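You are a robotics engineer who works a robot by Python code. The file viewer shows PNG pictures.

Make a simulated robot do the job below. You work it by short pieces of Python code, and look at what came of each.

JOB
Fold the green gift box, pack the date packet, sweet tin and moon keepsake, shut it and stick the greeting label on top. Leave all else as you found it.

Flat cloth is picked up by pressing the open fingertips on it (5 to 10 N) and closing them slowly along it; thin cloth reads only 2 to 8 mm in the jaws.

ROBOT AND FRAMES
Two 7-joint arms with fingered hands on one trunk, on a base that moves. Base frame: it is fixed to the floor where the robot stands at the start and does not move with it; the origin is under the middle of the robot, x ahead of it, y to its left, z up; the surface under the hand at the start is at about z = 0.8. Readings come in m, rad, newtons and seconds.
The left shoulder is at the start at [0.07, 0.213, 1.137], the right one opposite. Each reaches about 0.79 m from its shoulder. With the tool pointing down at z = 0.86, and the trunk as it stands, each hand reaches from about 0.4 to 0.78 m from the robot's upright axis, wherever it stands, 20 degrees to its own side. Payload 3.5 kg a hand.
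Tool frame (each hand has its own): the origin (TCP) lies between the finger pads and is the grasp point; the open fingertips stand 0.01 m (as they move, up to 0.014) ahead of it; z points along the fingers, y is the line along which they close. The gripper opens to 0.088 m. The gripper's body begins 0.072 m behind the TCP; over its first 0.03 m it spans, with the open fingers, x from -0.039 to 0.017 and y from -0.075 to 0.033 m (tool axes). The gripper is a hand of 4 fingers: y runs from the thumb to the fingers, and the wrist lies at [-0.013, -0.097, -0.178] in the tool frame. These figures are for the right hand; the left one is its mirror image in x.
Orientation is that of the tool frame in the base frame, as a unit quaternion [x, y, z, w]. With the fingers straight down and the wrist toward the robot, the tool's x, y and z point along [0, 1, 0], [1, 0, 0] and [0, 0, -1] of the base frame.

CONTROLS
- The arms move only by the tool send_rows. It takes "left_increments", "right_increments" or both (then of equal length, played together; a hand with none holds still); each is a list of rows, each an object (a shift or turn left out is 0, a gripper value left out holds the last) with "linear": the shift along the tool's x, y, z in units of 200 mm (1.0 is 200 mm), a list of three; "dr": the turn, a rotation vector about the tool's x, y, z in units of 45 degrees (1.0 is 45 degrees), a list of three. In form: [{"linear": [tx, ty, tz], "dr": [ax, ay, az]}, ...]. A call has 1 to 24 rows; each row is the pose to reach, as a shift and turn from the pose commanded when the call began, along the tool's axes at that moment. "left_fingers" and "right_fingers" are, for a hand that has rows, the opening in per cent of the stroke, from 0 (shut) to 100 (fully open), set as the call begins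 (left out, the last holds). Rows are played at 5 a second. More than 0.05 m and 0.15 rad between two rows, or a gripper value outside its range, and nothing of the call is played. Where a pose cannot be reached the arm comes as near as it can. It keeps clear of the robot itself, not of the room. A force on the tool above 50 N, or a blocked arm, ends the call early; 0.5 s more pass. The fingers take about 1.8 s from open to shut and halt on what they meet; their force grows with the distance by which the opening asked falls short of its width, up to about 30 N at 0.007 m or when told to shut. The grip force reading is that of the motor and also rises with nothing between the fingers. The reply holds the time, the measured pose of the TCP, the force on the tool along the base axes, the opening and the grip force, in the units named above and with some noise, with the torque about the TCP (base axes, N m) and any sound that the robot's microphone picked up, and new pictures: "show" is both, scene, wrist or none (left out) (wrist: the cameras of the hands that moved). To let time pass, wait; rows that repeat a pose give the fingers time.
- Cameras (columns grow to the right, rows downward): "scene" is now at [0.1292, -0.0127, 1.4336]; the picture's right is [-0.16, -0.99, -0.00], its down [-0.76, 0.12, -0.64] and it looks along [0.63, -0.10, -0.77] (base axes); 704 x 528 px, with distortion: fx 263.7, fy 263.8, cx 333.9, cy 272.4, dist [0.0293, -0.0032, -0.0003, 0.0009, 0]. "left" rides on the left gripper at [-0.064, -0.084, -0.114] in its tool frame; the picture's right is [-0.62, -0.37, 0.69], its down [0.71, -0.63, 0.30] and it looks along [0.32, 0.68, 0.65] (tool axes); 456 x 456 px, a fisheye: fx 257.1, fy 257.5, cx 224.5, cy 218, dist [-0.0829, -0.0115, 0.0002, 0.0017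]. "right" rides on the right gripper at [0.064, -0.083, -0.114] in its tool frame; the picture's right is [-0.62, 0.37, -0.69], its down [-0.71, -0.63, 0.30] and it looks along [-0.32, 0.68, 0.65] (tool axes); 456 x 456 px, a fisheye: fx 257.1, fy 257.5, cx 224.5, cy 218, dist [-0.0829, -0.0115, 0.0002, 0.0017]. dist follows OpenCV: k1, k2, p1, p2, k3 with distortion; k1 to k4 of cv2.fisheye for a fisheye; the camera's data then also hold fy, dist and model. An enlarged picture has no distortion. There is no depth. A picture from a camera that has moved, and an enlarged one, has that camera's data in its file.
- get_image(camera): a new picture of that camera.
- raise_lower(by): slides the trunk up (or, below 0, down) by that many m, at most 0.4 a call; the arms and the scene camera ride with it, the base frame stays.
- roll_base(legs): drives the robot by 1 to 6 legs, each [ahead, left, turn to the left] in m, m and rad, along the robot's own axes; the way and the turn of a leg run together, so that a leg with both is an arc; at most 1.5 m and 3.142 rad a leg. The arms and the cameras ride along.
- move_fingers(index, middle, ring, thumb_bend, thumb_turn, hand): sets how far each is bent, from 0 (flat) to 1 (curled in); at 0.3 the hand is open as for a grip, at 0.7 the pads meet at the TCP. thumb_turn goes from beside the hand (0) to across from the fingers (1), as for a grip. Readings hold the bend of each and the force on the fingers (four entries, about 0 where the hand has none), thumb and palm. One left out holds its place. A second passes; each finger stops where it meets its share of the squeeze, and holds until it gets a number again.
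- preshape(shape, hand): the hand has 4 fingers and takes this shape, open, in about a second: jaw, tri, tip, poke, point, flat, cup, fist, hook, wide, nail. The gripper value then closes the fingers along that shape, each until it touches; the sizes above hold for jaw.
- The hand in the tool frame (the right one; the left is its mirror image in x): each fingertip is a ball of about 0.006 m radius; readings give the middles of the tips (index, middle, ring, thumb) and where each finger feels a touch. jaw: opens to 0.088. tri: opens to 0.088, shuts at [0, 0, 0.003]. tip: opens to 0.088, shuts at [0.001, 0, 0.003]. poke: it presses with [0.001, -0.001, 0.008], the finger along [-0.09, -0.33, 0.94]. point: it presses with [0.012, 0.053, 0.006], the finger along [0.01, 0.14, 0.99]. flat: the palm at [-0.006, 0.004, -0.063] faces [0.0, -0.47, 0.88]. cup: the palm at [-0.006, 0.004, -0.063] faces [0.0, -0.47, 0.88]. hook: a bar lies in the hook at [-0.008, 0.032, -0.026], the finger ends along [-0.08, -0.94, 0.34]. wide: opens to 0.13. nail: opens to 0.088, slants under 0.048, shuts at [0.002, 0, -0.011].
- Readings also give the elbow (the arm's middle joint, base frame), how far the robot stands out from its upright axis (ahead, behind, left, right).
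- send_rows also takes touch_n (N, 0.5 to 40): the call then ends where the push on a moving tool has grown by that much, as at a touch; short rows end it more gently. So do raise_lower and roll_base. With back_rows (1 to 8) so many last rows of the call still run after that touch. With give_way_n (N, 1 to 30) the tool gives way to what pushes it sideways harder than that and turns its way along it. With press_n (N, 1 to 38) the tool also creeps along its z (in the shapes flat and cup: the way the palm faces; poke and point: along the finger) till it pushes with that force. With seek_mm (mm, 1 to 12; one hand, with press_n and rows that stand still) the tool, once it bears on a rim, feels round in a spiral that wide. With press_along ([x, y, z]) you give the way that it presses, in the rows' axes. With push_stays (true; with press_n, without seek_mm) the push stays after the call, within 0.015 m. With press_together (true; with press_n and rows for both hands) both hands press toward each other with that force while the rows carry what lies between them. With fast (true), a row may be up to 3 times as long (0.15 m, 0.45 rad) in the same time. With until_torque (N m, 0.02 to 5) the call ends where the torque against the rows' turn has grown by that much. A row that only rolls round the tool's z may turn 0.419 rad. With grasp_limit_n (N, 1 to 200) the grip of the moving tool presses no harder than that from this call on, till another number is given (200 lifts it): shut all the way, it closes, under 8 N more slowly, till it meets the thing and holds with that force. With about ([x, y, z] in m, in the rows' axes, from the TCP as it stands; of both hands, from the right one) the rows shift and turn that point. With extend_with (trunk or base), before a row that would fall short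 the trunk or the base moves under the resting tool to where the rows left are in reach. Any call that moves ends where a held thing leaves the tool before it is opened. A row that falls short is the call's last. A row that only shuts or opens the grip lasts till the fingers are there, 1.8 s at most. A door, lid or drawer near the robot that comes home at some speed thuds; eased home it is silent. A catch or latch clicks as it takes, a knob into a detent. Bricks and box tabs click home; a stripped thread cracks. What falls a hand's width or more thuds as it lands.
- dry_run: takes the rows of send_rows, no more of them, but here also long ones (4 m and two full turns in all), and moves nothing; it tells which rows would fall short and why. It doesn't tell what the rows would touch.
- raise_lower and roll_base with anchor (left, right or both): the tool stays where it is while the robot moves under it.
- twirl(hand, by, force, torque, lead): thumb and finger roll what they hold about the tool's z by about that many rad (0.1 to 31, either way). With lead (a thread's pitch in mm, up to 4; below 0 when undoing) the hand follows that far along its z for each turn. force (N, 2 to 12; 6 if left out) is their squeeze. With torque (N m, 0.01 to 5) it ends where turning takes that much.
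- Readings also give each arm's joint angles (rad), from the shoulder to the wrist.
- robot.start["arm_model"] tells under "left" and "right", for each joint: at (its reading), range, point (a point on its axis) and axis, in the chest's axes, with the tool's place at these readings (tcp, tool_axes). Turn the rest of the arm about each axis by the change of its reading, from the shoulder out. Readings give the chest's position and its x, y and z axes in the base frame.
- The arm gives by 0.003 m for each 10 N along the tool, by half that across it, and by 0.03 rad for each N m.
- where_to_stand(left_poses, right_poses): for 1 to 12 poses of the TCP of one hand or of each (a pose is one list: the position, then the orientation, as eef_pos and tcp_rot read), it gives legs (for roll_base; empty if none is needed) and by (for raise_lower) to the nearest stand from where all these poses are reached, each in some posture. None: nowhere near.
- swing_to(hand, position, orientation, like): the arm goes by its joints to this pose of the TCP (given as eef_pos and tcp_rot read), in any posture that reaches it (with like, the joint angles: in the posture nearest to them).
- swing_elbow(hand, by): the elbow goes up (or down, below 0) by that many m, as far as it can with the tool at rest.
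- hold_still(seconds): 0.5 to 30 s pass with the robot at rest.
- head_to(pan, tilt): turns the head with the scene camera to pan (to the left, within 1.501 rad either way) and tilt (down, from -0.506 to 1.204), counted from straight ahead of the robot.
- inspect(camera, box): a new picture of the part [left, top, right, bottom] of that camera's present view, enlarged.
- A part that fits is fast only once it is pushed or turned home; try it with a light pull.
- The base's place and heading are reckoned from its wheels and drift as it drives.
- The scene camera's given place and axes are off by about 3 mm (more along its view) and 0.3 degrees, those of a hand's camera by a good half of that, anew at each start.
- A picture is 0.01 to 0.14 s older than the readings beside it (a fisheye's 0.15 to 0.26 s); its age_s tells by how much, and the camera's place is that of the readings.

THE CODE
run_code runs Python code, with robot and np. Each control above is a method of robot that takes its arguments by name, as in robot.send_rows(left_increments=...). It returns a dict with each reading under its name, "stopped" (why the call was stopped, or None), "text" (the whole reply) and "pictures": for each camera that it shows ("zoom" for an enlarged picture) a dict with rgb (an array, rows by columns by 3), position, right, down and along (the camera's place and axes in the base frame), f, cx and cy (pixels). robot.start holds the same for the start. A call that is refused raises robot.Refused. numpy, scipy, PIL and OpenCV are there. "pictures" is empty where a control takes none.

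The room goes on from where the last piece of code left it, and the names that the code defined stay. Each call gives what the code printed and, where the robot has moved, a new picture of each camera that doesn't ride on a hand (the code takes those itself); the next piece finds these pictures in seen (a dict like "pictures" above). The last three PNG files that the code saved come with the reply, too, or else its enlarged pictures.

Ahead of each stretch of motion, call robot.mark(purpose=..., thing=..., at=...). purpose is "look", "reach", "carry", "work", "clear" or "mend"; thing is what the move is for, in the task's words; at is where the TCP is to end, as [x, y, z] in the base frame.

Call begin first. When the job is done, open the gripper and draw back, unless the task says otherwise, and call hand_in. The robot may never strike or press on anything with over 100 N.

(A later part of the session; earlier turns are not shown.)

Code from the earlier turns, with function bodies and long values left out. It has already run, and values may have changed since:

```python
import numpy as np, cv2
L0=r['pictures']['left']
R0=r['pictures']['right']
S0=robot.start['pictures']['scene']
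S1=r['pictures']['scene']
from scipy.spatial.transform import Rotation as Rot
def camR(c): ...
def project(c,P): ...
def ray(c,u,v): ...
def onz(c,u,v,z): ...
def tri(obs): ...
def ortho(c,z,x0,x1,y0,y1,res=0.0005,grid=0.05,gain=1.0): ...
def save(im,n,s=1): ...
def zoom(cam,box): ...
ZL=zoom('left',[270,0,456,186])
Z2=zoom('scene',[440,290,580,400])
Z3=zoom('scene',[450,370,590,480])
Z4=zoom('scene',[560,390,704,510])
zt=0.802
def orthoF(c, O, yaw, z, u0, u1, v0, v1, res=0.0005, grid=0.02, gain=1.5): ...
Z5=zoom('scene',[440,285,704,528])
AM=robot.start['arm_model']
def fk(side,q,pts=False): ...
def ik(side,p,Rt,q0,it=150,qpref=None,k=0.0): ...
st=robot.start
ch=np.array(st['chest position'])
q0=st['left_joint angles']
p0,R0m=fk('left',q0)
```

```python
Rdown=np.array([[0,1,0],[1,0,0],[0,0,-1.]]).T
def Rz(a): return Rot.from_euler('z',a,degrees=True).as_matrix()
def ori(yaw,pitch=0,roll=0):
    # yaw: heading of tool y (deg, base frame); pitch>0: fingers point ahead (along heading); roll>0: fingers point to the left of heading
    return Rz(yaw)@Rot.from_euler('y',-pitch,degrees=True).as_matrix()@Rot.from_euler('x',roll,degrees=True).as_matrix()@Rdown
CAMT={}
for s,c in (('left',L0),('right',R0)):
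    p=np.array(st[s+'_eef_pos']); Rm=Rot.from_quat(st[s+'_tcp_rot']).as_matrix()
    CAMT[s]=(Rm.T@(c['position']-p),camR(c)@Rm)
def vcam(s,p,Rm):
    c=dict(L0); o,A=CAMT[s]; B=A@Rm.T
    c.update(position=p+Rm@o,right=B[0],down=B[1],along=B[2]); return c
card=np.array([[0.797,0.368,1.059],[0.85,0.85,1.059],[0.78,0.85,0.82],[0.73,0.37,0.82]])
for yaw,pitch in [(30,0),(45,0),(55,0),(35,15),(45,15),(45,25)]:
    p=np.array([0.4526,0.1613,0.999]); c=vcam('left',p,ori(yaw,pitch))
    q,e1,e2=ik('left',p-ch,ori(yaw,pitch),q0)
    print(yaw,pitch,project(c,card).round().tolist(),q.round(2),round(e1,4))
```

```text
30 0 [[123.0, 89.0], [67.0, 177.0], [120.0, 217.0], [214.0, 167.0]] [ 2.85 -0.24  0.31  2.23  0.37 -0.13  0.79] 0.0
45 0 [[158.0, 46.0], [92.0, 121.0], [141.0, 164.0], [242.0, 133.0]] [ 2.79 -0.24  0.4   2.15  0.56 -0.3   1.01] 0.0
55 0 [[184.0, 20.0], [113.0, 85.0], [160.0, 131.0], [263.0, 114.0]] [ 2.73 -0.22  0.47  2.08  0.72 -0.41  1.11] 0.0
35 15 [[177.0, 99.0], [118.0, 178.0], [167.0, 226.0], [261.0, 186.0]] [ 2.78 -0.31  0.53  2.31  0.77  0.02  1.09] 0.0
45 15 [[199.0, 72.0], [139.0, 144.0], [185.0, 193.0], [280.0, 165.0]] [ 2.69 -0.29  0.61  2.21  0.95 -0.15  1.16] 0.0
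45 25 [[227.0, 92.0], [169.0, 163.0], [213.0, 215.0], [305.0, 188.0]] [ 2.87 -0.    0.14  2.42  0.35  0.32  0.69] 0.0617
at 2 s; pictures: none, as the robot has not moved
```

```python
from scipy.spatial.transform import Slerp
CMD={}; LAST={'r':st}
def meas(s,r=None):
    r=r or LAST['r']; return np.array(r[s+'_eef_pos'],float),Rot.from_quat(r[s+'_tcp_rot']).as_matrix()
def sync(s=None):
    for k in ([s] if s else ['left','right']): CMD[k]=meas(k)
sync()
def mkrows(s,poses):
    p0,R0_=CMD[s]
    return [{'linear':(R0_.T@(np.array(p)-p0)/0.2).tolist(),'dr':(Rot.from_matrix(R0_.T@Rm).as_rotvec()/(np.pi/4)).tolist()} for p,Rm in poses]
def dense(start,wps,lin=0.035,ang=0.12,rnd=0.0):
    # returns dense poses and cumulative 'row time'
    W=[start]+list(wps); Ps=[np.array(W[0][0],float)]; Rs=[W[0][1]]; T=[0.]
    for (pa,Ra),(pb,Rb) in zip(W[:-1],W[1:]):
        pa=np.array(pa,float);pb=np.array(pb,float); rv=Rot.from_matrix(Ra.T@Rb).as_rotvec()
        d=max(np.linalg.norm(pb-pa)/lin,np.linalg.norm(rv)/ang)
        if d<1e-6: continue
        m=max(2,int(d*10))
        for i in range(1,m+1):
            Ps.append(pa+(pb-pa)*i/m); Rs.append(Ra@Rot.from_rotvec(rv*i/m).as_matrix()); T.append(T[-1]+d/m)
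    return np.array(Ps),Rs,np.array(T)
def sample(D,n,ease=True):
    Ps,Rs,T=D
    if len(T)<2: return [(Ps[0],Rs[0])]*n
    w=np.ones(n)
    if ease and n>=4: w[0]=0.55; w[-1]=0.4; w[-2]=0.8
    ts=np.cumsum(w)/w.sum()*T[-1]; ts=np.minimum(ts,T[-1])
    sl=Slerp(T,Rot.from_matrix(np.array(Rs)))
    return [(np.array([np.interp(t,T,Ps[:,k]) for k in range(3)]),sl(t).as_matrix()) for t in ts]
def plan(left=None,right=None,lin=0.035,ang=0.125,n=None,ease=True):
    D={s:dense(CMD[s],w,lin,ang) for s,w in (('left',left),('right',right)) if w}
    Tm=max(d[2][-1] for d in D.values())
    if n is None:
        n=max(1,int(np.ceil(Tm)))
        if ease and n>=3: n=int(np.ceil(Tm+1.25))
    return {s:sample(d,n,ease) for s,d in D.items()}
def brief(r,sides=('left','right')):
    print('t',r['t'],'stopped:',r['stopped'])
    for s in sides:
        p,Rm=meas(s,r); 
        print(' ',s,'p',p.round(4),'err mm',((p-CMD[s][0])*1000).round(1),'deg',round(np.degrees(np.linalg.norm(Rot.from_matrix(Rm@CMD[s][1].T).as_rotvec())),1),'F',r[s+'_force'],'open',r[s+'_opening'],'ff',r[s+'_finger forces'],'q',np.round(r[s+'_joint angles'],2).tolist())
    known=set(st.keys())
    for k in r:
        if k not in known: print('  *',k,r[k])
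def play(P,lf=None,rf=None,quiet=False,**kw):
    n=len(next(iter(P.values()))); out=None
    nch=int(np.ceil(n/24)); size=int(np.ceil(n/nch))
    for a in range(0,n,size):
        args=dict(kw)
        for s in P: args[s+'_increments']=mkrows(s,P[s][a:a+size])
        if a==0:
            if lf is not None: args['left_fingers']=lf
            if rf is not None: args['right_fingers']=rf
        r=robot.send_rows(**args); LAST['r']=r; out=r
        for s in P: CMD[s]=P[s][a:a+size][-1]
        if r['stopped']: break
    if not quiet: brief(out,list(P))
    if out['stopped'] or 'press_n' in kw or 'give_way_n' in kw:
        for s in P: sync(s)
    return out
def go(left=None,right=None,lin=0.035,ang=0.125,n=None,ease=True,**kw):
    return play(plan(left,right,lin,ang,n,ease),**kw)
def dry(P):
    n=len(next(iter(P.values()))); idx=np.unique(np.linspace(0,n-1,min(n,24)).round().astype(int))
    r=robot.dry_run(**{s+'_increments':mkrows(s,[P[s][i] for i in idx]) for s in P}); print(r['text'][:900]); return r
def mark(purpose,thing,at): robot.mark(purpose=purpose,thing=thing,at=[round(float(a),4) for a in at])
p=np.array([0.4526,0.15,1.0])
mark('look','folding card of the green gift box',p)
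r=go(left=[(p,ori(45))])
print(r['text'])
L1=robot.get_image(camera='left')['pictures']['left']; save(L1,'a.png',2)
```

```text
t 4.0 stopped: None
  left p [0.4534 0.1507 1.0005] err mm [0.8 0.7 0.5] deg 0.2 F [0.6, -0.5, -0.6] open 0.0876 ff [0.1, 0.1, 0.0, 0.0, 0.0, 0.0] q [2.74, -0.14, 0.54, 2.14, 0.75, -0.3, 0.98]
  * left joints allow a turn about the tool's z of [4.363, -0.698]
t: 4.0
left_eef_pos: [0.4534, 0.1507, 1.0005]
left_tcp_rot: [0.384, 0.923, 0.0, -0.001]
left_force: [0.6, -0.5, -0.6]
left_ft_torque: [0.0, 0.02, 0.01]
left_opening: 0.0876
left_gripper_force: 0.1
left_shape: jaw
left_bend: [0.3, 0.3, 0.3, 0.3, 0.97]
left_finger forces: [0.1, 0.1, 0.0, 0.0, 0.0, 0.0]
left_fingertips: [[-0.0049, 0.0491, 0.0025], [0.0091, 0.0498, 0.0026], [0.023, 0.05, -0.0008], [0.0009, -0.05, 0.0005]]
left_joint angles: [2.742, -0.136, 0.538, 2.142, 0.754, -0.295, 0.984]
left_elbow: [0.2061, 0.1558, 1.3958]
right_eef_pos: [0.4411, -0.215, 1.0209]
right_tcp_rot: [0.707, 0.707, 0.0, -0.001]
right_force: [0.2, 0.9, -0.1]
right_ft_torque: [0.02, -0.03, 0.0]
right_opening: 0.0875
right_gripper_force: 0.0
right_shape: jaw
right_bend: [0.3, 0.3, 0.3, 0.3, 0.97]
right_finger forces: [0.0, 0.0, 0.1, 0.0, 0.1, 0.1]
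right_fingertips: [[0.0048, 0.0488, 0.0026], [-0.009, 0.0498, 0.0033], [-0.0225, 0.0505, -0.0001], [-0.0002, -0.0501, 0.0009]]
right_joint angles: [2.918, 0.468, 0.314, 2.354, 0.539, 0.042, -0.124]
right_elbow: [0.1574, -0.3389, 1.3876]
left joints allow a turn about the tool's z of: [4.363, -0.698]
trunk travel left (down, up): [-0.7, 0.14]
robot x, y, heading: [0.0037, 0.0008, -0.002]
stands out: [0.504, 0.265, 0.272, 0.408]
chest position: [0.0017, -0.001, 1.1365]
chest axes: [[1.0, 0.0, -0.0024], [0.0, 1.0, 0.0009], [0.0024, -0.0009, 1.0]]
head pan, tilt: [0.7, 0.801]
at 4 s; pictures: scene, a.png
```

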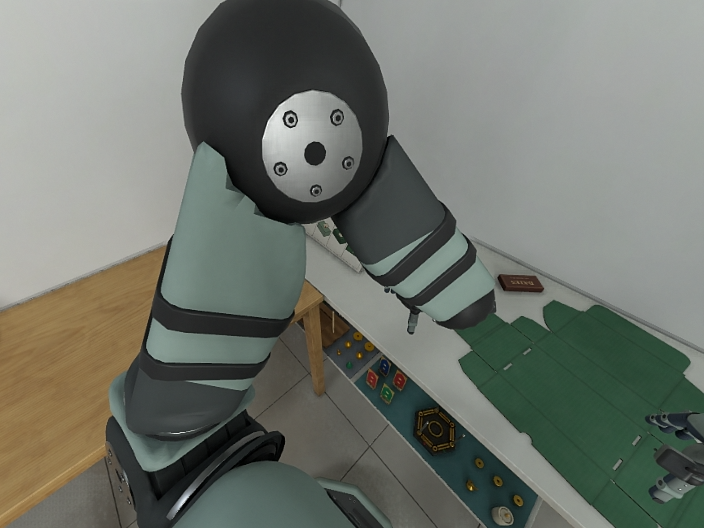

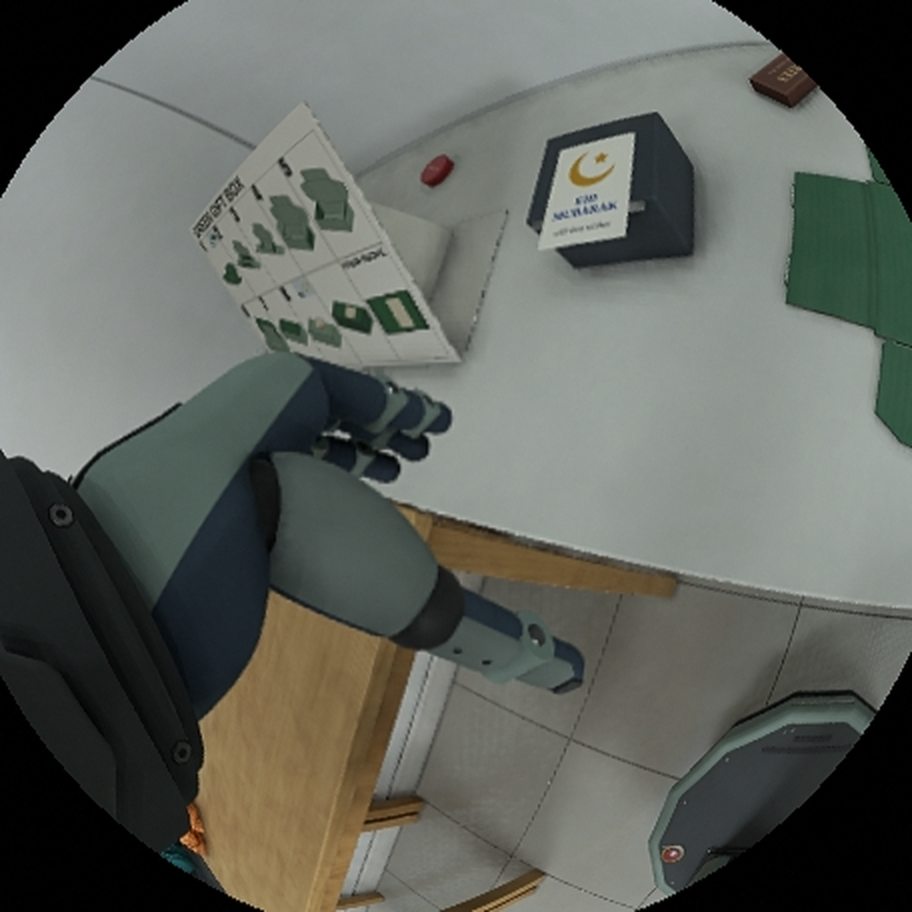

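```python
ZC=zoom('left',[90,45,235,190])
ZC1=zoom('left',[120,115,200,195]); ZC2=zoom('left',[160,115,240,195]); ZC3=zoom('left',[92,70,182,160])
TR=np.array([0.797,0.368,1.059]); BR=onz(L1,230,180,0.803); print(BR)
d=ray(L1,96,119); TL=np.array(L1['position'])+d*0  # placeholder
TL=onz(L1,95.5,119,1.059); print('TL',TL, project(L1,TR))
def rect(c,A,e1,e2,w,h):
    a,b=np.meshgrid(np.linspace(-0.03,1.03,w),np.linspace(-0.03,1.03,h)); P=A+a[...,None]*e1+b[...,None]*e2
    uv=project(c,P).astype(np.float32); return cv2.remap(c['rgb'],uv[...,0],uv[...,1],cv2.INTER_CUBIC)
im=rect(ZC,TL,TR-TL,BR-TR,1400,900)
for z in (ZC3,ZC1,ZC2):
    i2=rect(z,TL,TR-TL,BR-TR,1400,900); m=cv2.erode((i2.sum(2)>0).astype(np.uint8),np.ones((15,15)))>0; im[m]=i2[m]
save(np.clip(im*1.5,0,255).astype(np.uint8),'a.png')
ZT=zoom('left',[180,40,280,140]); save(ZT,'b.png',2)
ZLb=zoom('left',[258,45,358,145]); save(ZLb,'c.png',2)
```

```text
[0.63709469 0.38527002 0.803     ]
TL [0.78925909 0.70260252 1.059     ] [154.60346701  48.79032522]
at 4 s; pictures: a.png, b.png, c.png
```

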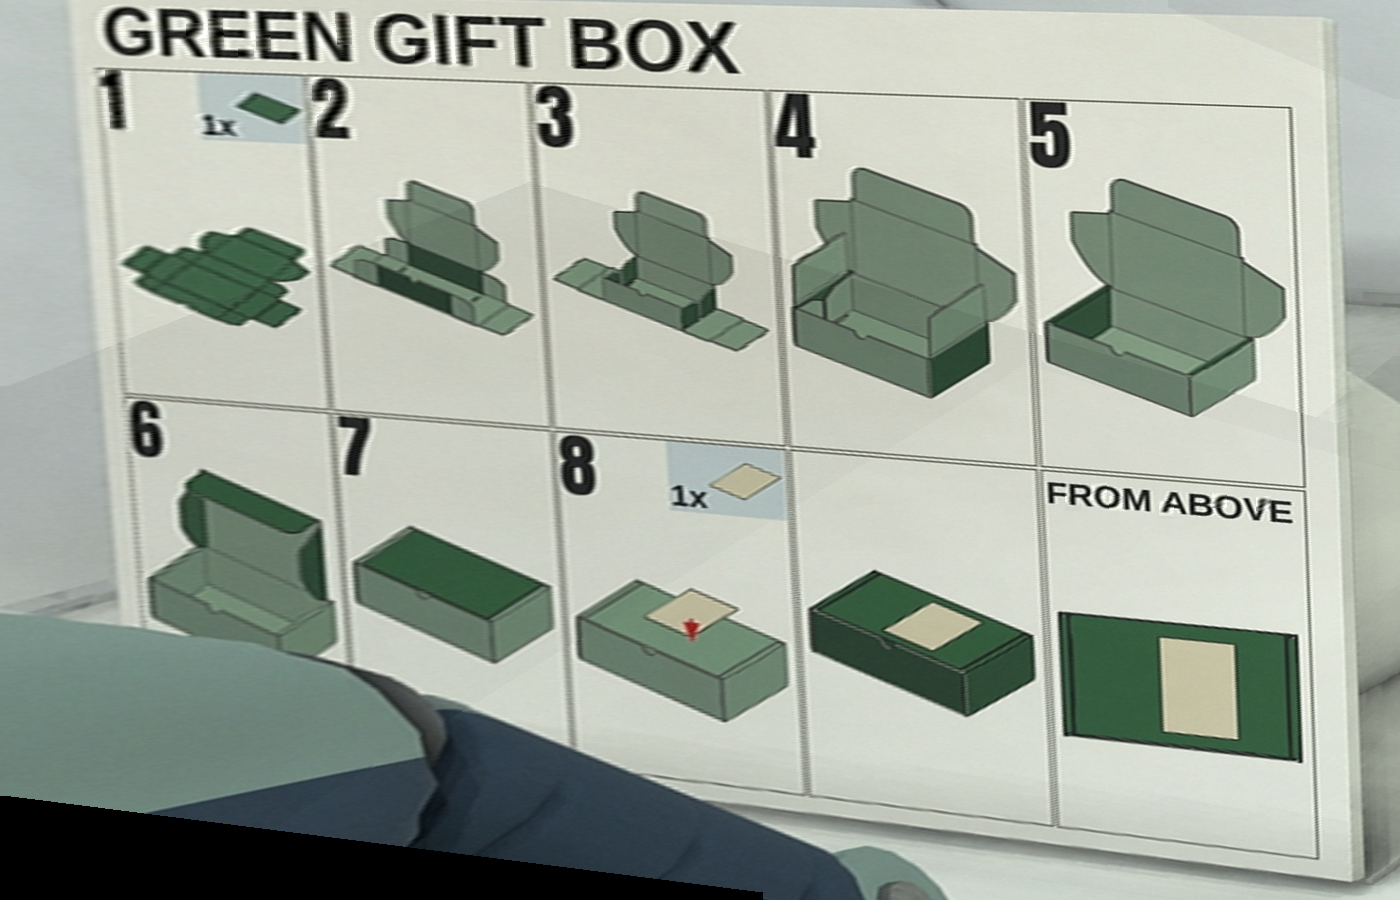

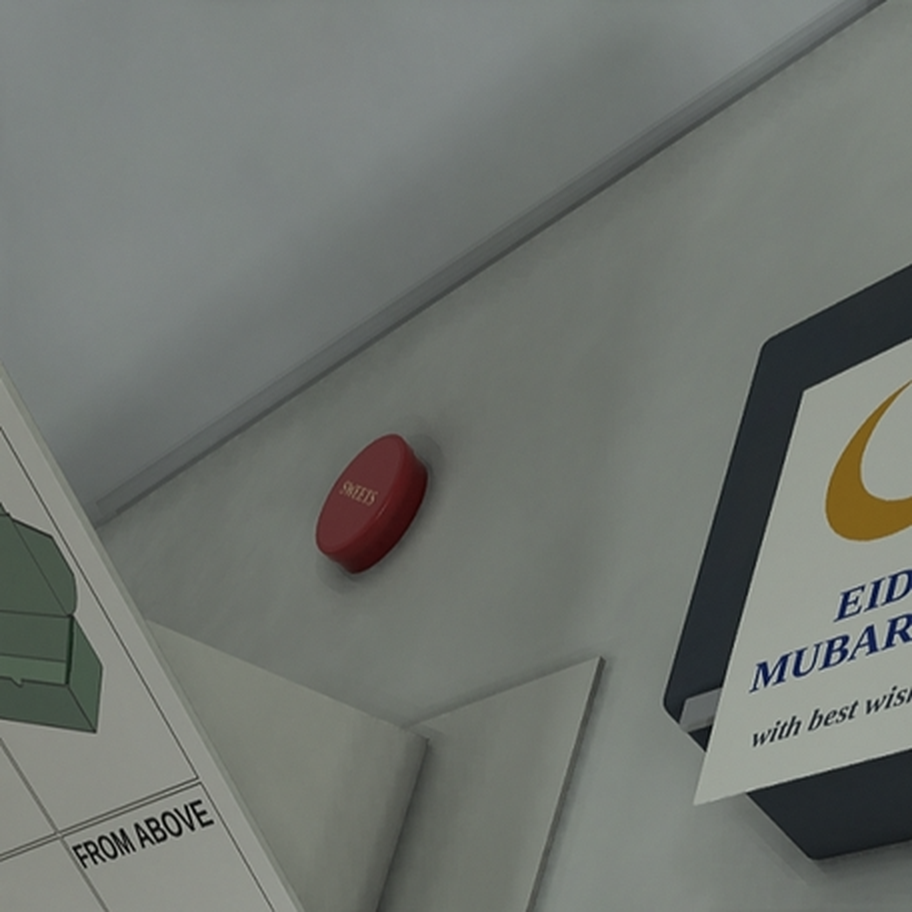

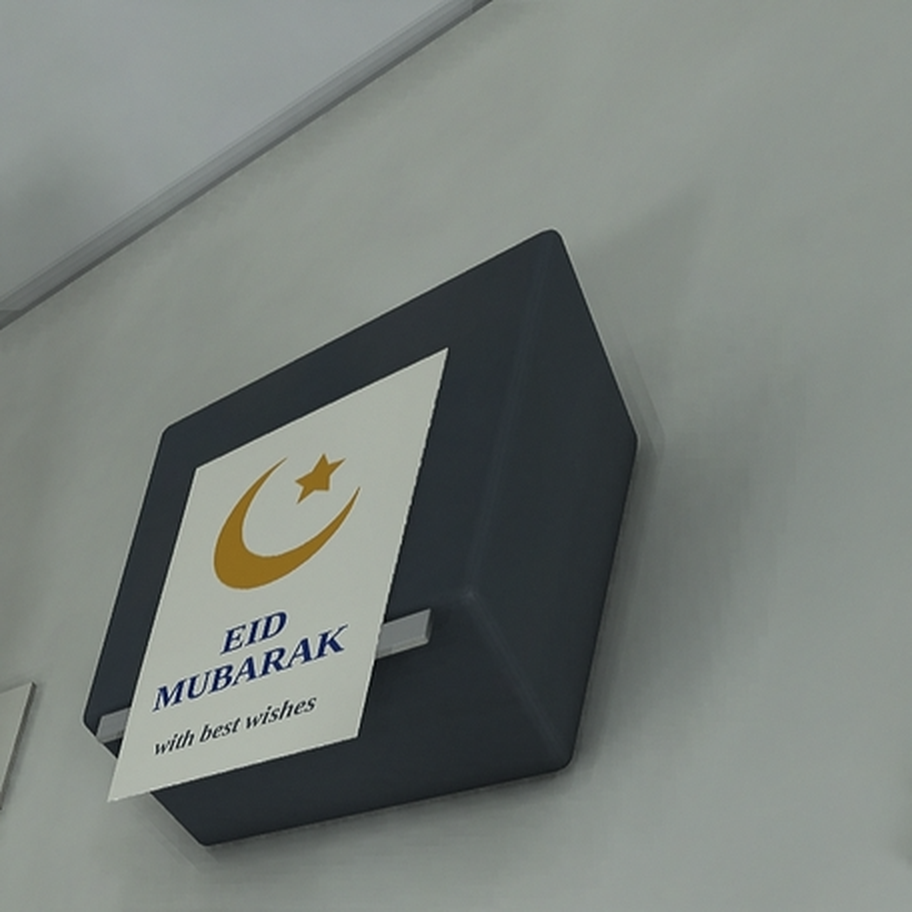

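```python
print('leg foot',onz(S0,400,408,0),'leg top',onz(S0,440,345,0.76))
print('table FR',onz(S0,471,337,0.8),'table front',onz(S0,150,343,0.8),'table BR',onz(S0,421,200,0.8),'back',onz(S0,200,204,0.8))
print('wood corner',onz(S0,148,346,0.75),onz(S0,72,527,0.75),'wood leg',onz(S0,226,428,0), tri([(S0,148,346),(S1,323,297),(L0,221,358),(L1,216,257)]))
print('shelf',tri([(S0,391,371),(S1,503,516)]),tri([(S0,328,361),(S1,435,429),(L0,418,229)]))
for z in (0.15,0.25,0.35): print('base front',onz(S0,335,451,z),onz(L1,405,346,z),onz(S0,340,486,z+0.6))
r=robot.get_image(camera='scene'); S2=r['pictures']['scene']
Zs=zoom('scene',[315,295,535,528]); save(Zs,'a.png',1.5)
Zs=zoom('scene',[280,195,400,285]); save(Zs,'b.png')
# label place from the card
save(ZC2,'c.png',2)
```

```text
leg foot [ 0.39850371 -0.38393246  0.        ] leg top [ 0.38718555 -0.34178762  0.76      ]
table FR [ 0.38071236 -0.40939886  0.8       ] table front [0.49256222 0.40093039 0.8       ] table BR [ 0.96793765 -0.4988169   0.8       ] back [1.07745193 0.37221974 0.8       ]
wood corner [0.51299381 0.43634505 0.75      ] [0.16671481 0.46739171 0.75      ] wood leg [0.44545879 0.45183006 0.        ] (array([0.4927, 0.4157, 0.7773]), [0.0045, 0.0055, 0.0066, 0.0032])
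shelf (array([ 0.4423, -0.2782,  0.4343]), [0.0001, 0.0001]) (array([ 0.5023, -0.0419,  0.4604]), [0.0083, 0.0055, 0.0131])
base front [ 0.26051395 -0.03732375  0.15      ] [0.26844195 0.03577299 0.15      ] [ 0.14138393 -0.02656463  0.75      ]
base front [ 0.25028382 -0.03540541  0.25      ] [0.28624425 0.03679451 0.25      ] [ 0.13960161 -0.02453645  0.85      ]
base front [ 0.24005369 -0.03348708  0.35      ] [0.30404654 0.03781602 0.35      ] [ 0.13781929 -0.02250827  0.95      ]
at 4 s; pictures: a.png, b.png, c.png
```

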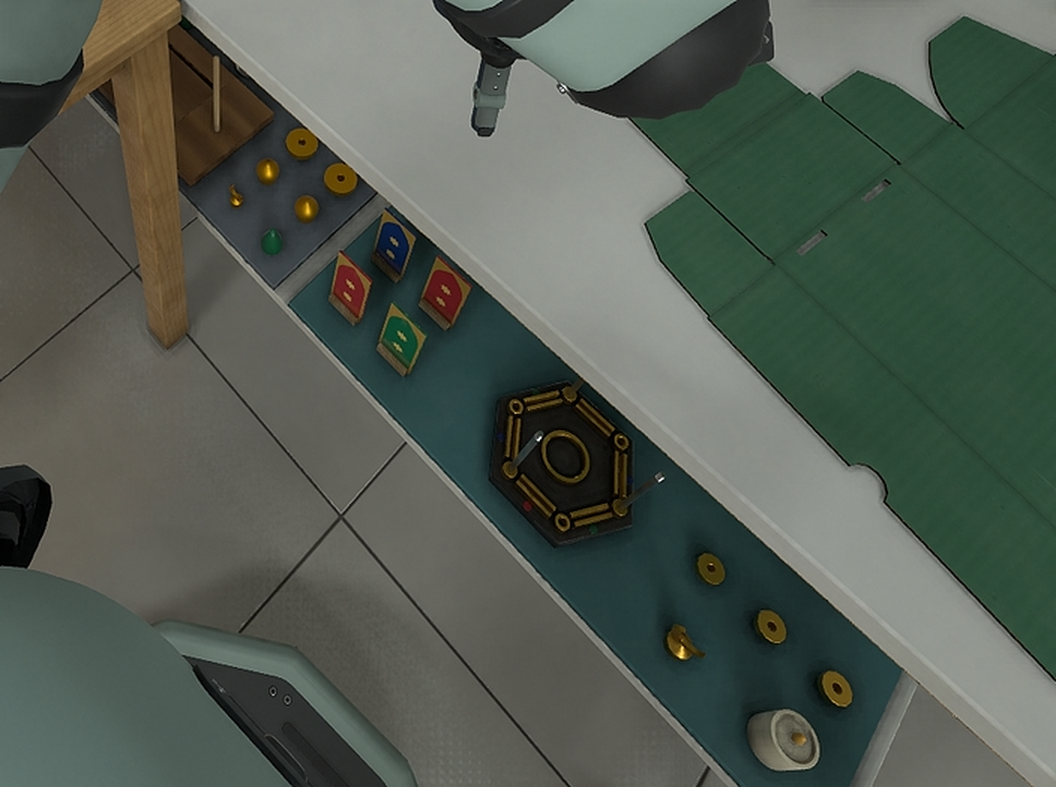

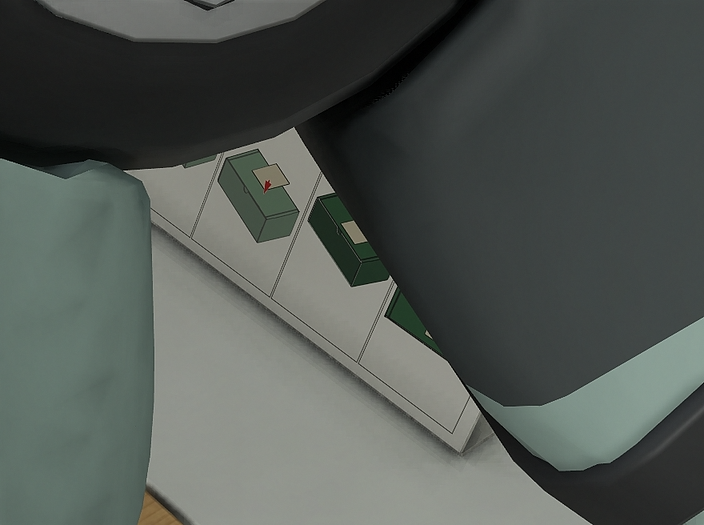

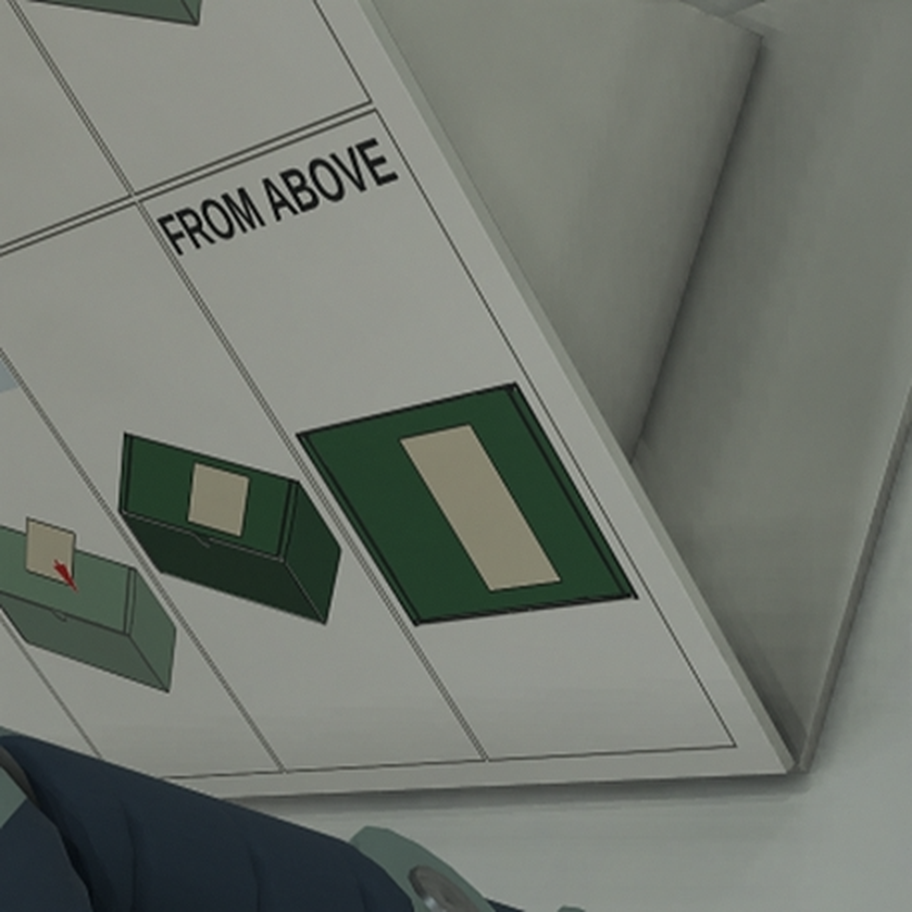

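```python
H=cv2.getPerspectiveTransform(np.float32([[297,434],[516,382],[637,598],[416,626]]),np.float32([[120,76],[-120,76],[-120,-76],[120,-76]]))
print('label on card (u,v)',cv2.perspectiveTransform(np.float32([[[400,439],[470,425],[561,581],[490,591]]]),H).round(1))
def margin(side,q):
    lo,hi=np.array(AM[side]['range']).T; return np.minimum(q-lo,hi-q).min()
seeds=[np.array(st['right_joint angles']),np.array([2.2,0.8,0.8,1.8,0.8,0,0]),np.array([1.5,1.0,1.2,1.6,0.5,-0.5,-0.8]),np.array([1.0,0.6,0.6,1.6,0,-0.8,0]),np.array([2.4,0.3,0.2,1.5,0,0,-1.0])]
def best(side,p,Rm):
    out=[]
    for s in seeds:
        q,e1,e2=ik(side,p,Rm,s,it=70,k=0.1)
        if e1<0.002 and e2<0.02: out.append((margin(side,q),q))
    if not out: return None
    return max(out,key=lambda a:a[0])
tests=[('hold45',50,0,.81,-45,0),('hold90',50,0,.81,-90,0),('front',50,-125,.81,0,8),('front30',50,-125,.81,-30,8),('dust',140,195,.81,-50,8),('back',100,85,.86,-90,30),('backear',160,110,.81,-90,8),('inner',250,0,.81,-90,8),('innertop',100,0,.96,-90,0),('pinch',115,0,.83,-90,0),('lidtop',100,110,1.0,-60,30)]
for D,dz in [(0.53,0),(0.53,-0.08),(0.53,0.07),(0.58,0)]:
    print(D,dz)
    for nme,u,v,z,yaw,pit in tests:
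        b=best('left',np.array([D+v/1000,u/1000,z-1.137-dz]),ori(yaw,pit))
        print('  ',nme,None if b is None else (round(b[0],2),b[1].round(2).tolist(),(fk('left',b[1],True)[2][3]+[0,0,1.137+dz]).round(2).tolist()))
```

```text
label on card (u,v) [[[ 17.5  57.4]
  [-57.   56.4]
  [-58.  -57.1]
  [ 18.1 -57.2]]]
0.53 0
   hold45 (np.float64(0.87), [1.66, 0.49, 1.05, 1.65, 0.48, 0.18, -1.25], [0.34, 0.33, 1.15])
   hold90 (np.float64(0.73), [1.72, 0.33, 0.81, 1.3, 0.25, -0.58, -1.82], [0.35, 0.29, 1.16])
   front (np.float64(0.2), [1.91, -0.2, 0.75, 2.18, 1.22, 0.77, 0.86], [0.34, 0.14, 1.21])
   front30 (np.float64(0.27), [1.51, 0.66, 1.12, 2.25, 0.54, 0.93, -0.98], [0.32, 0.37, 1.11])
   dust None
   back (np.float64(0.35), [1.34, 0.28, 1.15, 0.38, -0.11, -1.36, -1.79], [0.35, 0.27, 1.06])
   backear None
   inner (np.float64(1.03), [1.74, 0.64, 0.43, 1.13, -0.28, -0.98, -1.82], [0.31, 0.38, 1.15])
   innertop (np.float64(0.91), [2.05, 0.51, 0.9, 1.44, 0.49, -0.78, -1.83], [0.31, 0.34, 1.25])
   pinch (np.float64(0.87), [1.81, 0.47, 0.75, 1.36, 0.25, -0.66, -1.89], [0.34, 0.33, 1.18])
   lidtop (np.float64(1.1), [1.77, 0.7, 1.16, 1.32, 0.11, -0.48, -1.53], [0.31, 0.38, 1.17])
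0.53 -0.08
   hold45 (np.float64(0.78), [1.84, 0.52, 1.11, 1.74, 0.63, 0.09, -1.14], [0.33, 0.34, 1.12])
   hold90 (np.float64(0.79), [1.89, 0.39, 0.89, 1.4, 0.39, -0.64, -1.79], [0.34, 0.3, 1.13])
   front (np.float64(0.17), [2.21, -0.13, 0.87, 2.34, 1.14, 0.56, 0.82], [0.31, 0.15, 1.22])
   front30 (np.float64(0.13), [2.1, 0.43, 0.83, 2.39, 0.59, 0.73, -0.44], [0.32, 0.32, 1.18])
   dust None
   back (np.float64(0.69), [1.56, 0.44, 1.09, 0.73, -0.11, -1.24, -1.67], [0.35, 0.31, 1.04])
   backear (np.float64(0.16), [1.49, 0.18, 0.78, 0.2, -0.0, -1.45, -1.75], [0.36, 0.25, 1.02])
   inner (np.float64(0.98), [1.95, 0.74, 0.59, 1.27, 0.16, -1.03, -2.02], [0.29, 0.4, 1.12])
   innertop (np.float64(0.78), [2.19, 0.49, 0.94, 1.39, 0.6, -0.92, -1.81], [0.3, 0.33, 1.2])
   pinch (np.float64(0.92), [1.97, 0.52, 0.83, 1.44, 0.41, -0.73, -1.87], [0.32, 0.34, 1.14])
   lidtop (np.float64(1.06), [1.91, 0.7, 1.22, 1.31, 0.25, -0.54, -1.47], [0.3, 0.38, 1.13])
0.53 0.07
   hold45 (np.float64(0.83), [1.5, 0.43, 1.0, 1.51, 0.34, 0.2, -1.34], [0.34, 0.31, 1.17])
   hold90 (np.float64(0.65), [1.56, 0.25, 0.74, 1.13, 0.13, -0.58, -1.83], [0.36, 0.27, 1.18])
   front (np.float64(0.49), [0.78, 0.52, 1.72, 2.03, 0.82, 1.48, -0.89], [0.26, 0.34, 1.02])
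   front30 (np.float64(0.43), [1.65, 0.33, 0.54, 2.08, -0.09, 0.93, -1.02], [0.35, 0.3, 1.21])
   dust None
   back None
   backear None
   inner (np.float64(0.88), [1.48, 0.6, 0.61, 0.92, -0.2, -1.0, -1.95], [0.32, 0.37, 1.16])
   innertop (np.float64(0.89), [1.92, 0.49, 0.83, 1.42, 0.37, -0.69, -1.86], [0.33, 0.33, 1.28])
   pinch (np.float64(0.8), [1.64, 0.4, 0.68, 1.22, 0.11, -0.64, -1.9], [0.35, 0.31, 1.21])
   lidtop (np.float64(1.07), [1.63, 0.67, 1.12, 1.27, -0.02, -0.46, -1.58], [0.32, 0.38, 1.21])
0.58 0
   hold45 (np.float64(0.79), [1.65, 0.39, 1.03, 1.39, 0.46, 0.01, -1.29], [0.35, 0.3, 1.14])
   hold90 (np.float64(0.59), [1.65, 0.19, 0.75, 0.94, 0.17, -0.8, -1.78], [0.36, 0.25, 1.14])
   front (np.float64(0.39), [1.87, -0.01, 0.79, 2.03, 1.07, 0.77, 0.46], [0.36, 0.19, 1.2])
   front30 (np.float64(0.43), [1.57, 0.63, 1.09, 2.08, 0.47, 0.76, -1.03], [0.32, 0.37, 1.12])
   dust None
   back None
   backear None
   inner (np.float64(0.67), [1.54, 0.53, 0.67, 0.7, -0.14, -1.21, -1.87], [0.33, 0.35, 1.11])
   innertop (np.float64(0.75), [1.99, 0.35, 0.8, 1.13, 0.37, -0.96, -1.8], [0.34, 0.3, 1.23])
   pinch (np.float64(0.73), [1.73, 0.33, 0.7, 1.03, 0.16, -0.86, -1.83], [0.35, 0.29, 1.16])
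   lidtop (np.float64(0.92), [1.71, 0.52, 1.15, 0.95, 0.06, -0.66, -1.5], [0.34, 0.34, 1.16])
at 4 s; pictures: none, as the robot has not moved
```

```python
mark('reach','green gift box',[0.56,-0.22,1.0])
r=robot.roll_base(legs=[[0.085,-0.012,np.radians(-18.7)]]); LAST['r']=r; sync(); brief(r)
r=robot.head_to(pan=0,tilt=1.0); LAST['r']=r; sync()
print(r['robot x, y, heading'],r['chest position'],r['chest axes'])
S3=r['pictures']['scene']
Z6=zoom('scene',[230,170,470,350]); save(Z6,'a.png',1.5)
save(orthoF(Z6,[0.616,-0.205],np.radians(-18.8),zt,-0.3,0.3,-0.2,0.4),'b.png')
```

```text
t 5.9 stopped: None
  left p [ 0.5581 -0.0278  1.0004] err mm [0. 0. 0.] deg 0.0 F [-0.3, 1.1, -0.2] open 0.0876 ff [0.0, 0.1, 0.0, 0.0, 0.1, 0.0] q [2.74, -0.14, 0.54, 2.14, 0.75, -0.3, 0.98]
  right p [ 0.43   -0.3695  1.0204] err mm [0. 0. 0.] deg 0.0 F [0.5, 0.4, 0.2] open 0.0875 ff [0.0, 0.0, 0.0, 0.0, 0.0, 0.0] q [2.92, 0.47, 0.32, 2.35, 0.54, 0.04, -0.12]
[0.0813, -0.0239, -0.322] [0.0835, -0.0268, 1.1362] [[0.9484, -0.317, -0.0024], [0.317, 0.9484, 0.0008], [0.002, -0.0015, 1.0]]
at 7 s; pictures: scene, a.png, b.png
```

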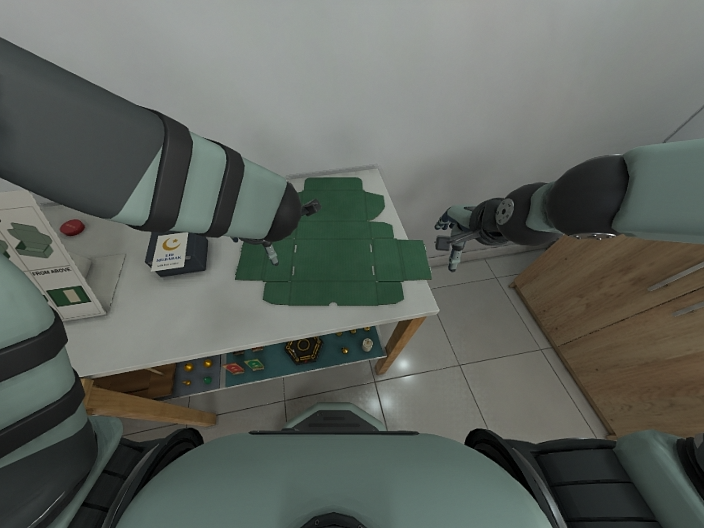

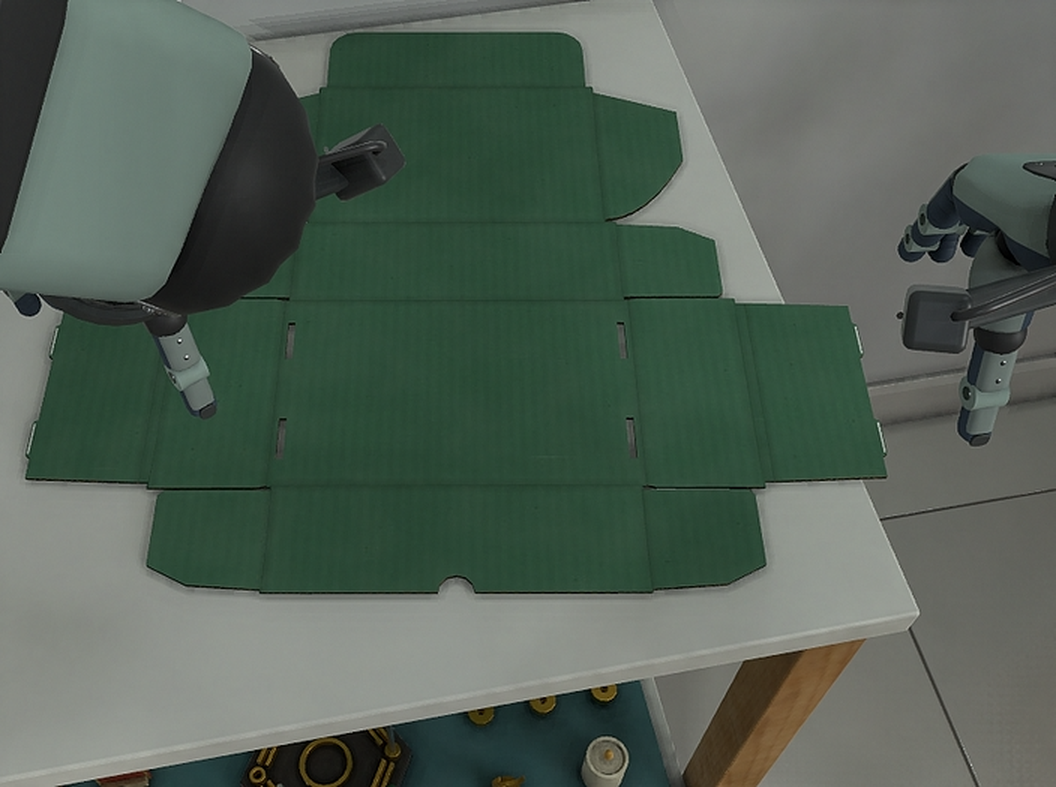

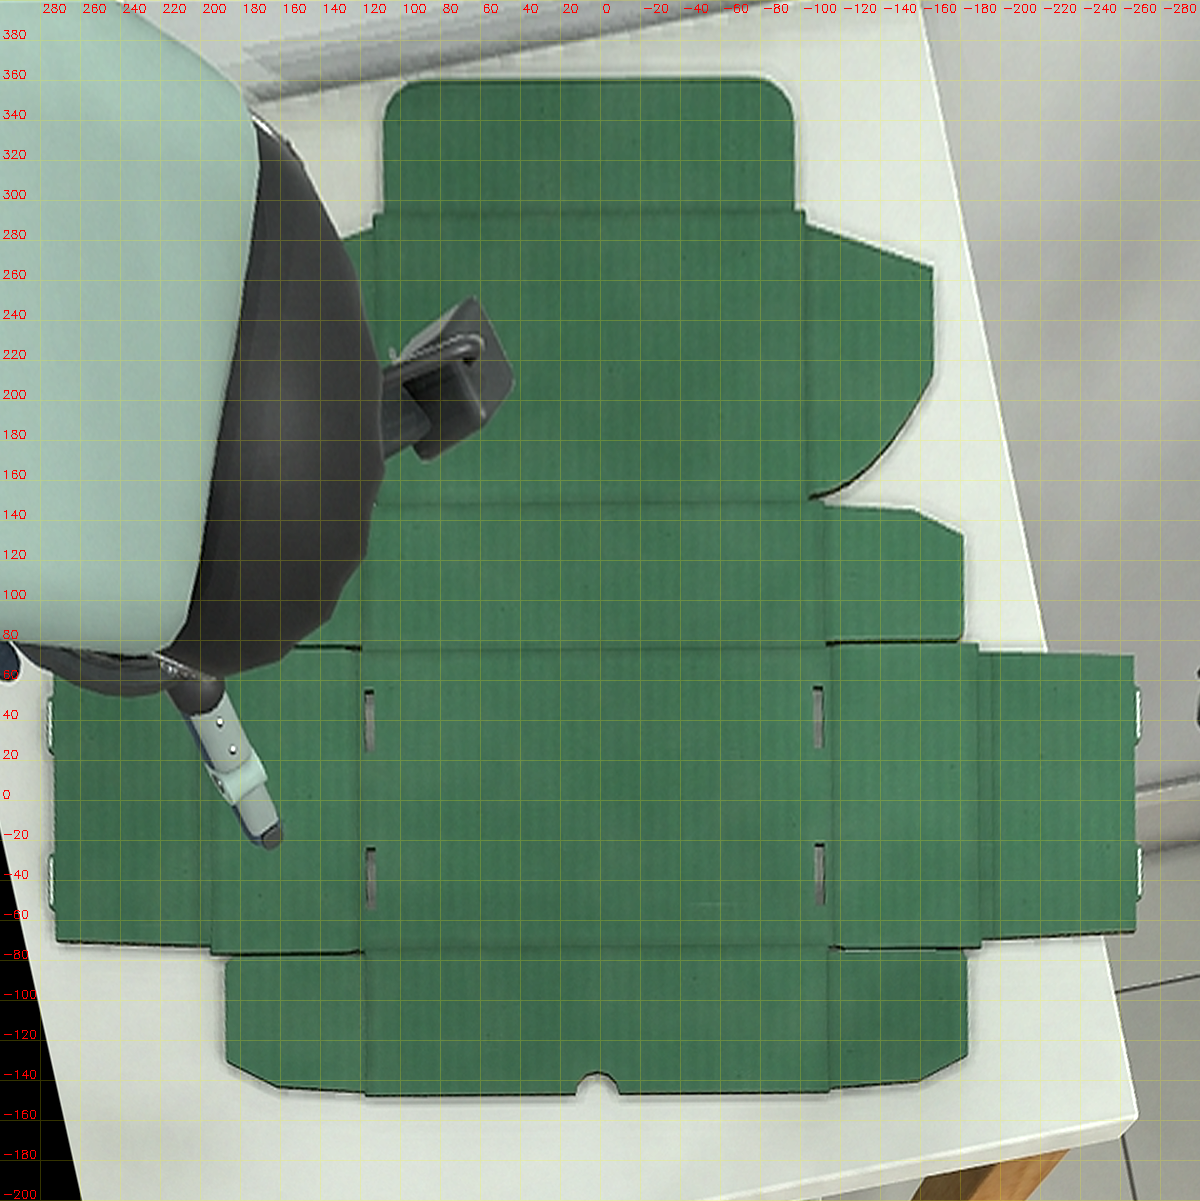

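```python
BOX={'O':np.array([0.6179,-0.2030]),'yaw':-18.35,'z':0.800}
def B(u,v,h):
    a=np.radians(BOX['yaw']); return np.array([BOX['O'][0]+(v*np.cos(a)-u*np.sin(a))/1000,BOX['O'][1]+(v*np.sin(a)+u*np.cos(a))/1000,BOX['z']+h/1000])
def toB(p):
    a=np.radians(BOX['yaw']); d=np.array(p)[:2]-BOX['O']; return np.array([(-d[0]*np.sin(a)+d[1]*np.cos(a))*1000,(d[0]*np.cos(a)+d[1]*np.sin(a))*1000,(p[2]-BOX['z'])*1000])
def vecB(f):
    a=np.radians(BOX['yaw']); return np.array([-f[0]*np.sin(a)+f[1]*np.cos(a),f[0]*np.cos(a)+f[1]*np.sin(a),f[2]])
def O(yaw,pitch=0,roll=0): return ori(BOX['yaw']+yaw,pitch,roll)
def tips(s,r=None):
    r=r or LAST['r']; p,Rm=meas(s,r); return np.array([toB(p+Rm@np.array(t)) for t in r[s+'_fingertips']]).round(1)
def ob(c,h=2,u0=-300,u1=300,v0=-200,v1=400,res=0.5,grid=20,gain=1.5):
    return orthoF(c,BOX['O'],np.radians(BOX['yaw']),BOX['z']+h/1000,u0/1000,u1/1000,v0/1000,v1/1000,res/1000,grid/1000,gain)
def pic(cam): return robot.get_image(camera=cam)['pictures'][cam]
def zat(cam,P,half=40):
    c=pic(cam); u,v=project(c,P); H_,W_=c['rgb'].shape[:2]; hw=half*W_/H_
    l=min(max(u-hw,0),W_-2*hw); t=min(max(v-half,0),H_-2*half)
    return zoom(cam,[l,t,l+2*hw,t+2*half])
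PL=(B(70,-138,40),O(-10,8)); PR=(B(-50,0,30),O(85))
P=plan(left=[PL],right=[(B(-70,-10,100),O(60)),PR]); print(len(P['left'])); dry(P)
```

```text
14
every row is in reach
left fingertips at the last pose, as now bent (base frame): [[0.549, -0.121, 0.845], [0.557, -0.109, 0.844], [0.563, -0.097, 0.847], [0.465, -0.07, 0.832]]
right fingertips at the last pose, as now bent (base frame): [[0.617, -0.203, 0.83], [0.63, -0.207, 0.829], [0.643, -0.213, 0.832], [0.582, -0.296, 0.831]]
at 7 s; pictures: scene
```

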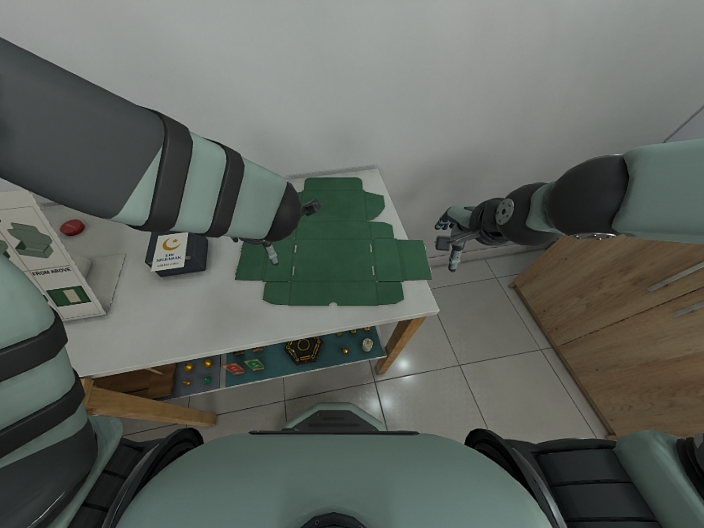

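```python
mark('reach','front wall of the gift box',PL[0])
r=robot.preshape(shape='nail',hand='left'); LAST['r']=r; print(r['left_fingertips'],r['left_bend'])
r=play(P,lf=45)
print(r['left_fingertips'],r['left_bend']); print(tips('left'),tips('right'))
p,Rm=meas('left'); th=p+Rm@np.array(r['left_fingertips'][3])
save(pic('left'),'a.png',2); save(zat('left',th,45),'b.png',2); save(zat('scene',th,44),'c.png')
```

```text
[[0.0008, 0.0484, 0.003], [0.008, -0.0026, -0.0367], [0.0209, -0.0061, -0.0444], [0.0009, -0.05, 0.0005]] [0.31, 0.91, 0.93, 0.33, 0.97]
t 12.3 stopped: None
  left p [ 0.5073 -0.0934  0.8408] err mm [-1.7 -0.3  0.8] deg 0.2 F [-0.1, 0.4, -0.8] open 0.0401 ff [0.0, 0.0, 0.0, 0.0, 0.0, 0.0] q [2.2, -0.18, 0.49, 2.3, 0.6, 0.82, 0.43]
  right p [ 0.6017 -0.2511  0.832 ] err mm [-0.5 -0.6  2. ] deg 0.1 F [0.0, -0.7, 0.1] open 0.0875 ff [0.0, 0.0, 0.0, 0.0, 0.1, 0.0] q [1.86, 0.16, 0.43, 1.21, -0.24, -0.62, -1.38]
  * left joints allow a turn about the tool's z of [0.0, -0.349]
  * right joints allow a turn about the tool's z of [2.443, -0.698]
[[-0.0008, 0.025, -0.0105], [0.0083, -0.0034, -0.0398], [0.0203, -0.0059, -0.047], [-0.0005, -0.026, -0.0104]] [0.6, 0.93, 0.95, 0.39, 1.0]
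[[  64.4 -116.7   54.7]
 [  79.  -146.8   79.7]
 [  91.5 -148.2   86.5]
 [  73.5 -166.3   47.5]] [[  -1.7   -0.8   29.5]
 [  -1.9   13.    28.8]
 [  -2.4   26.6   32.2]
 [-100.7   -4.4   31. ]]
at 12 s; pictures: scene, a.png, b.png, c.png
```

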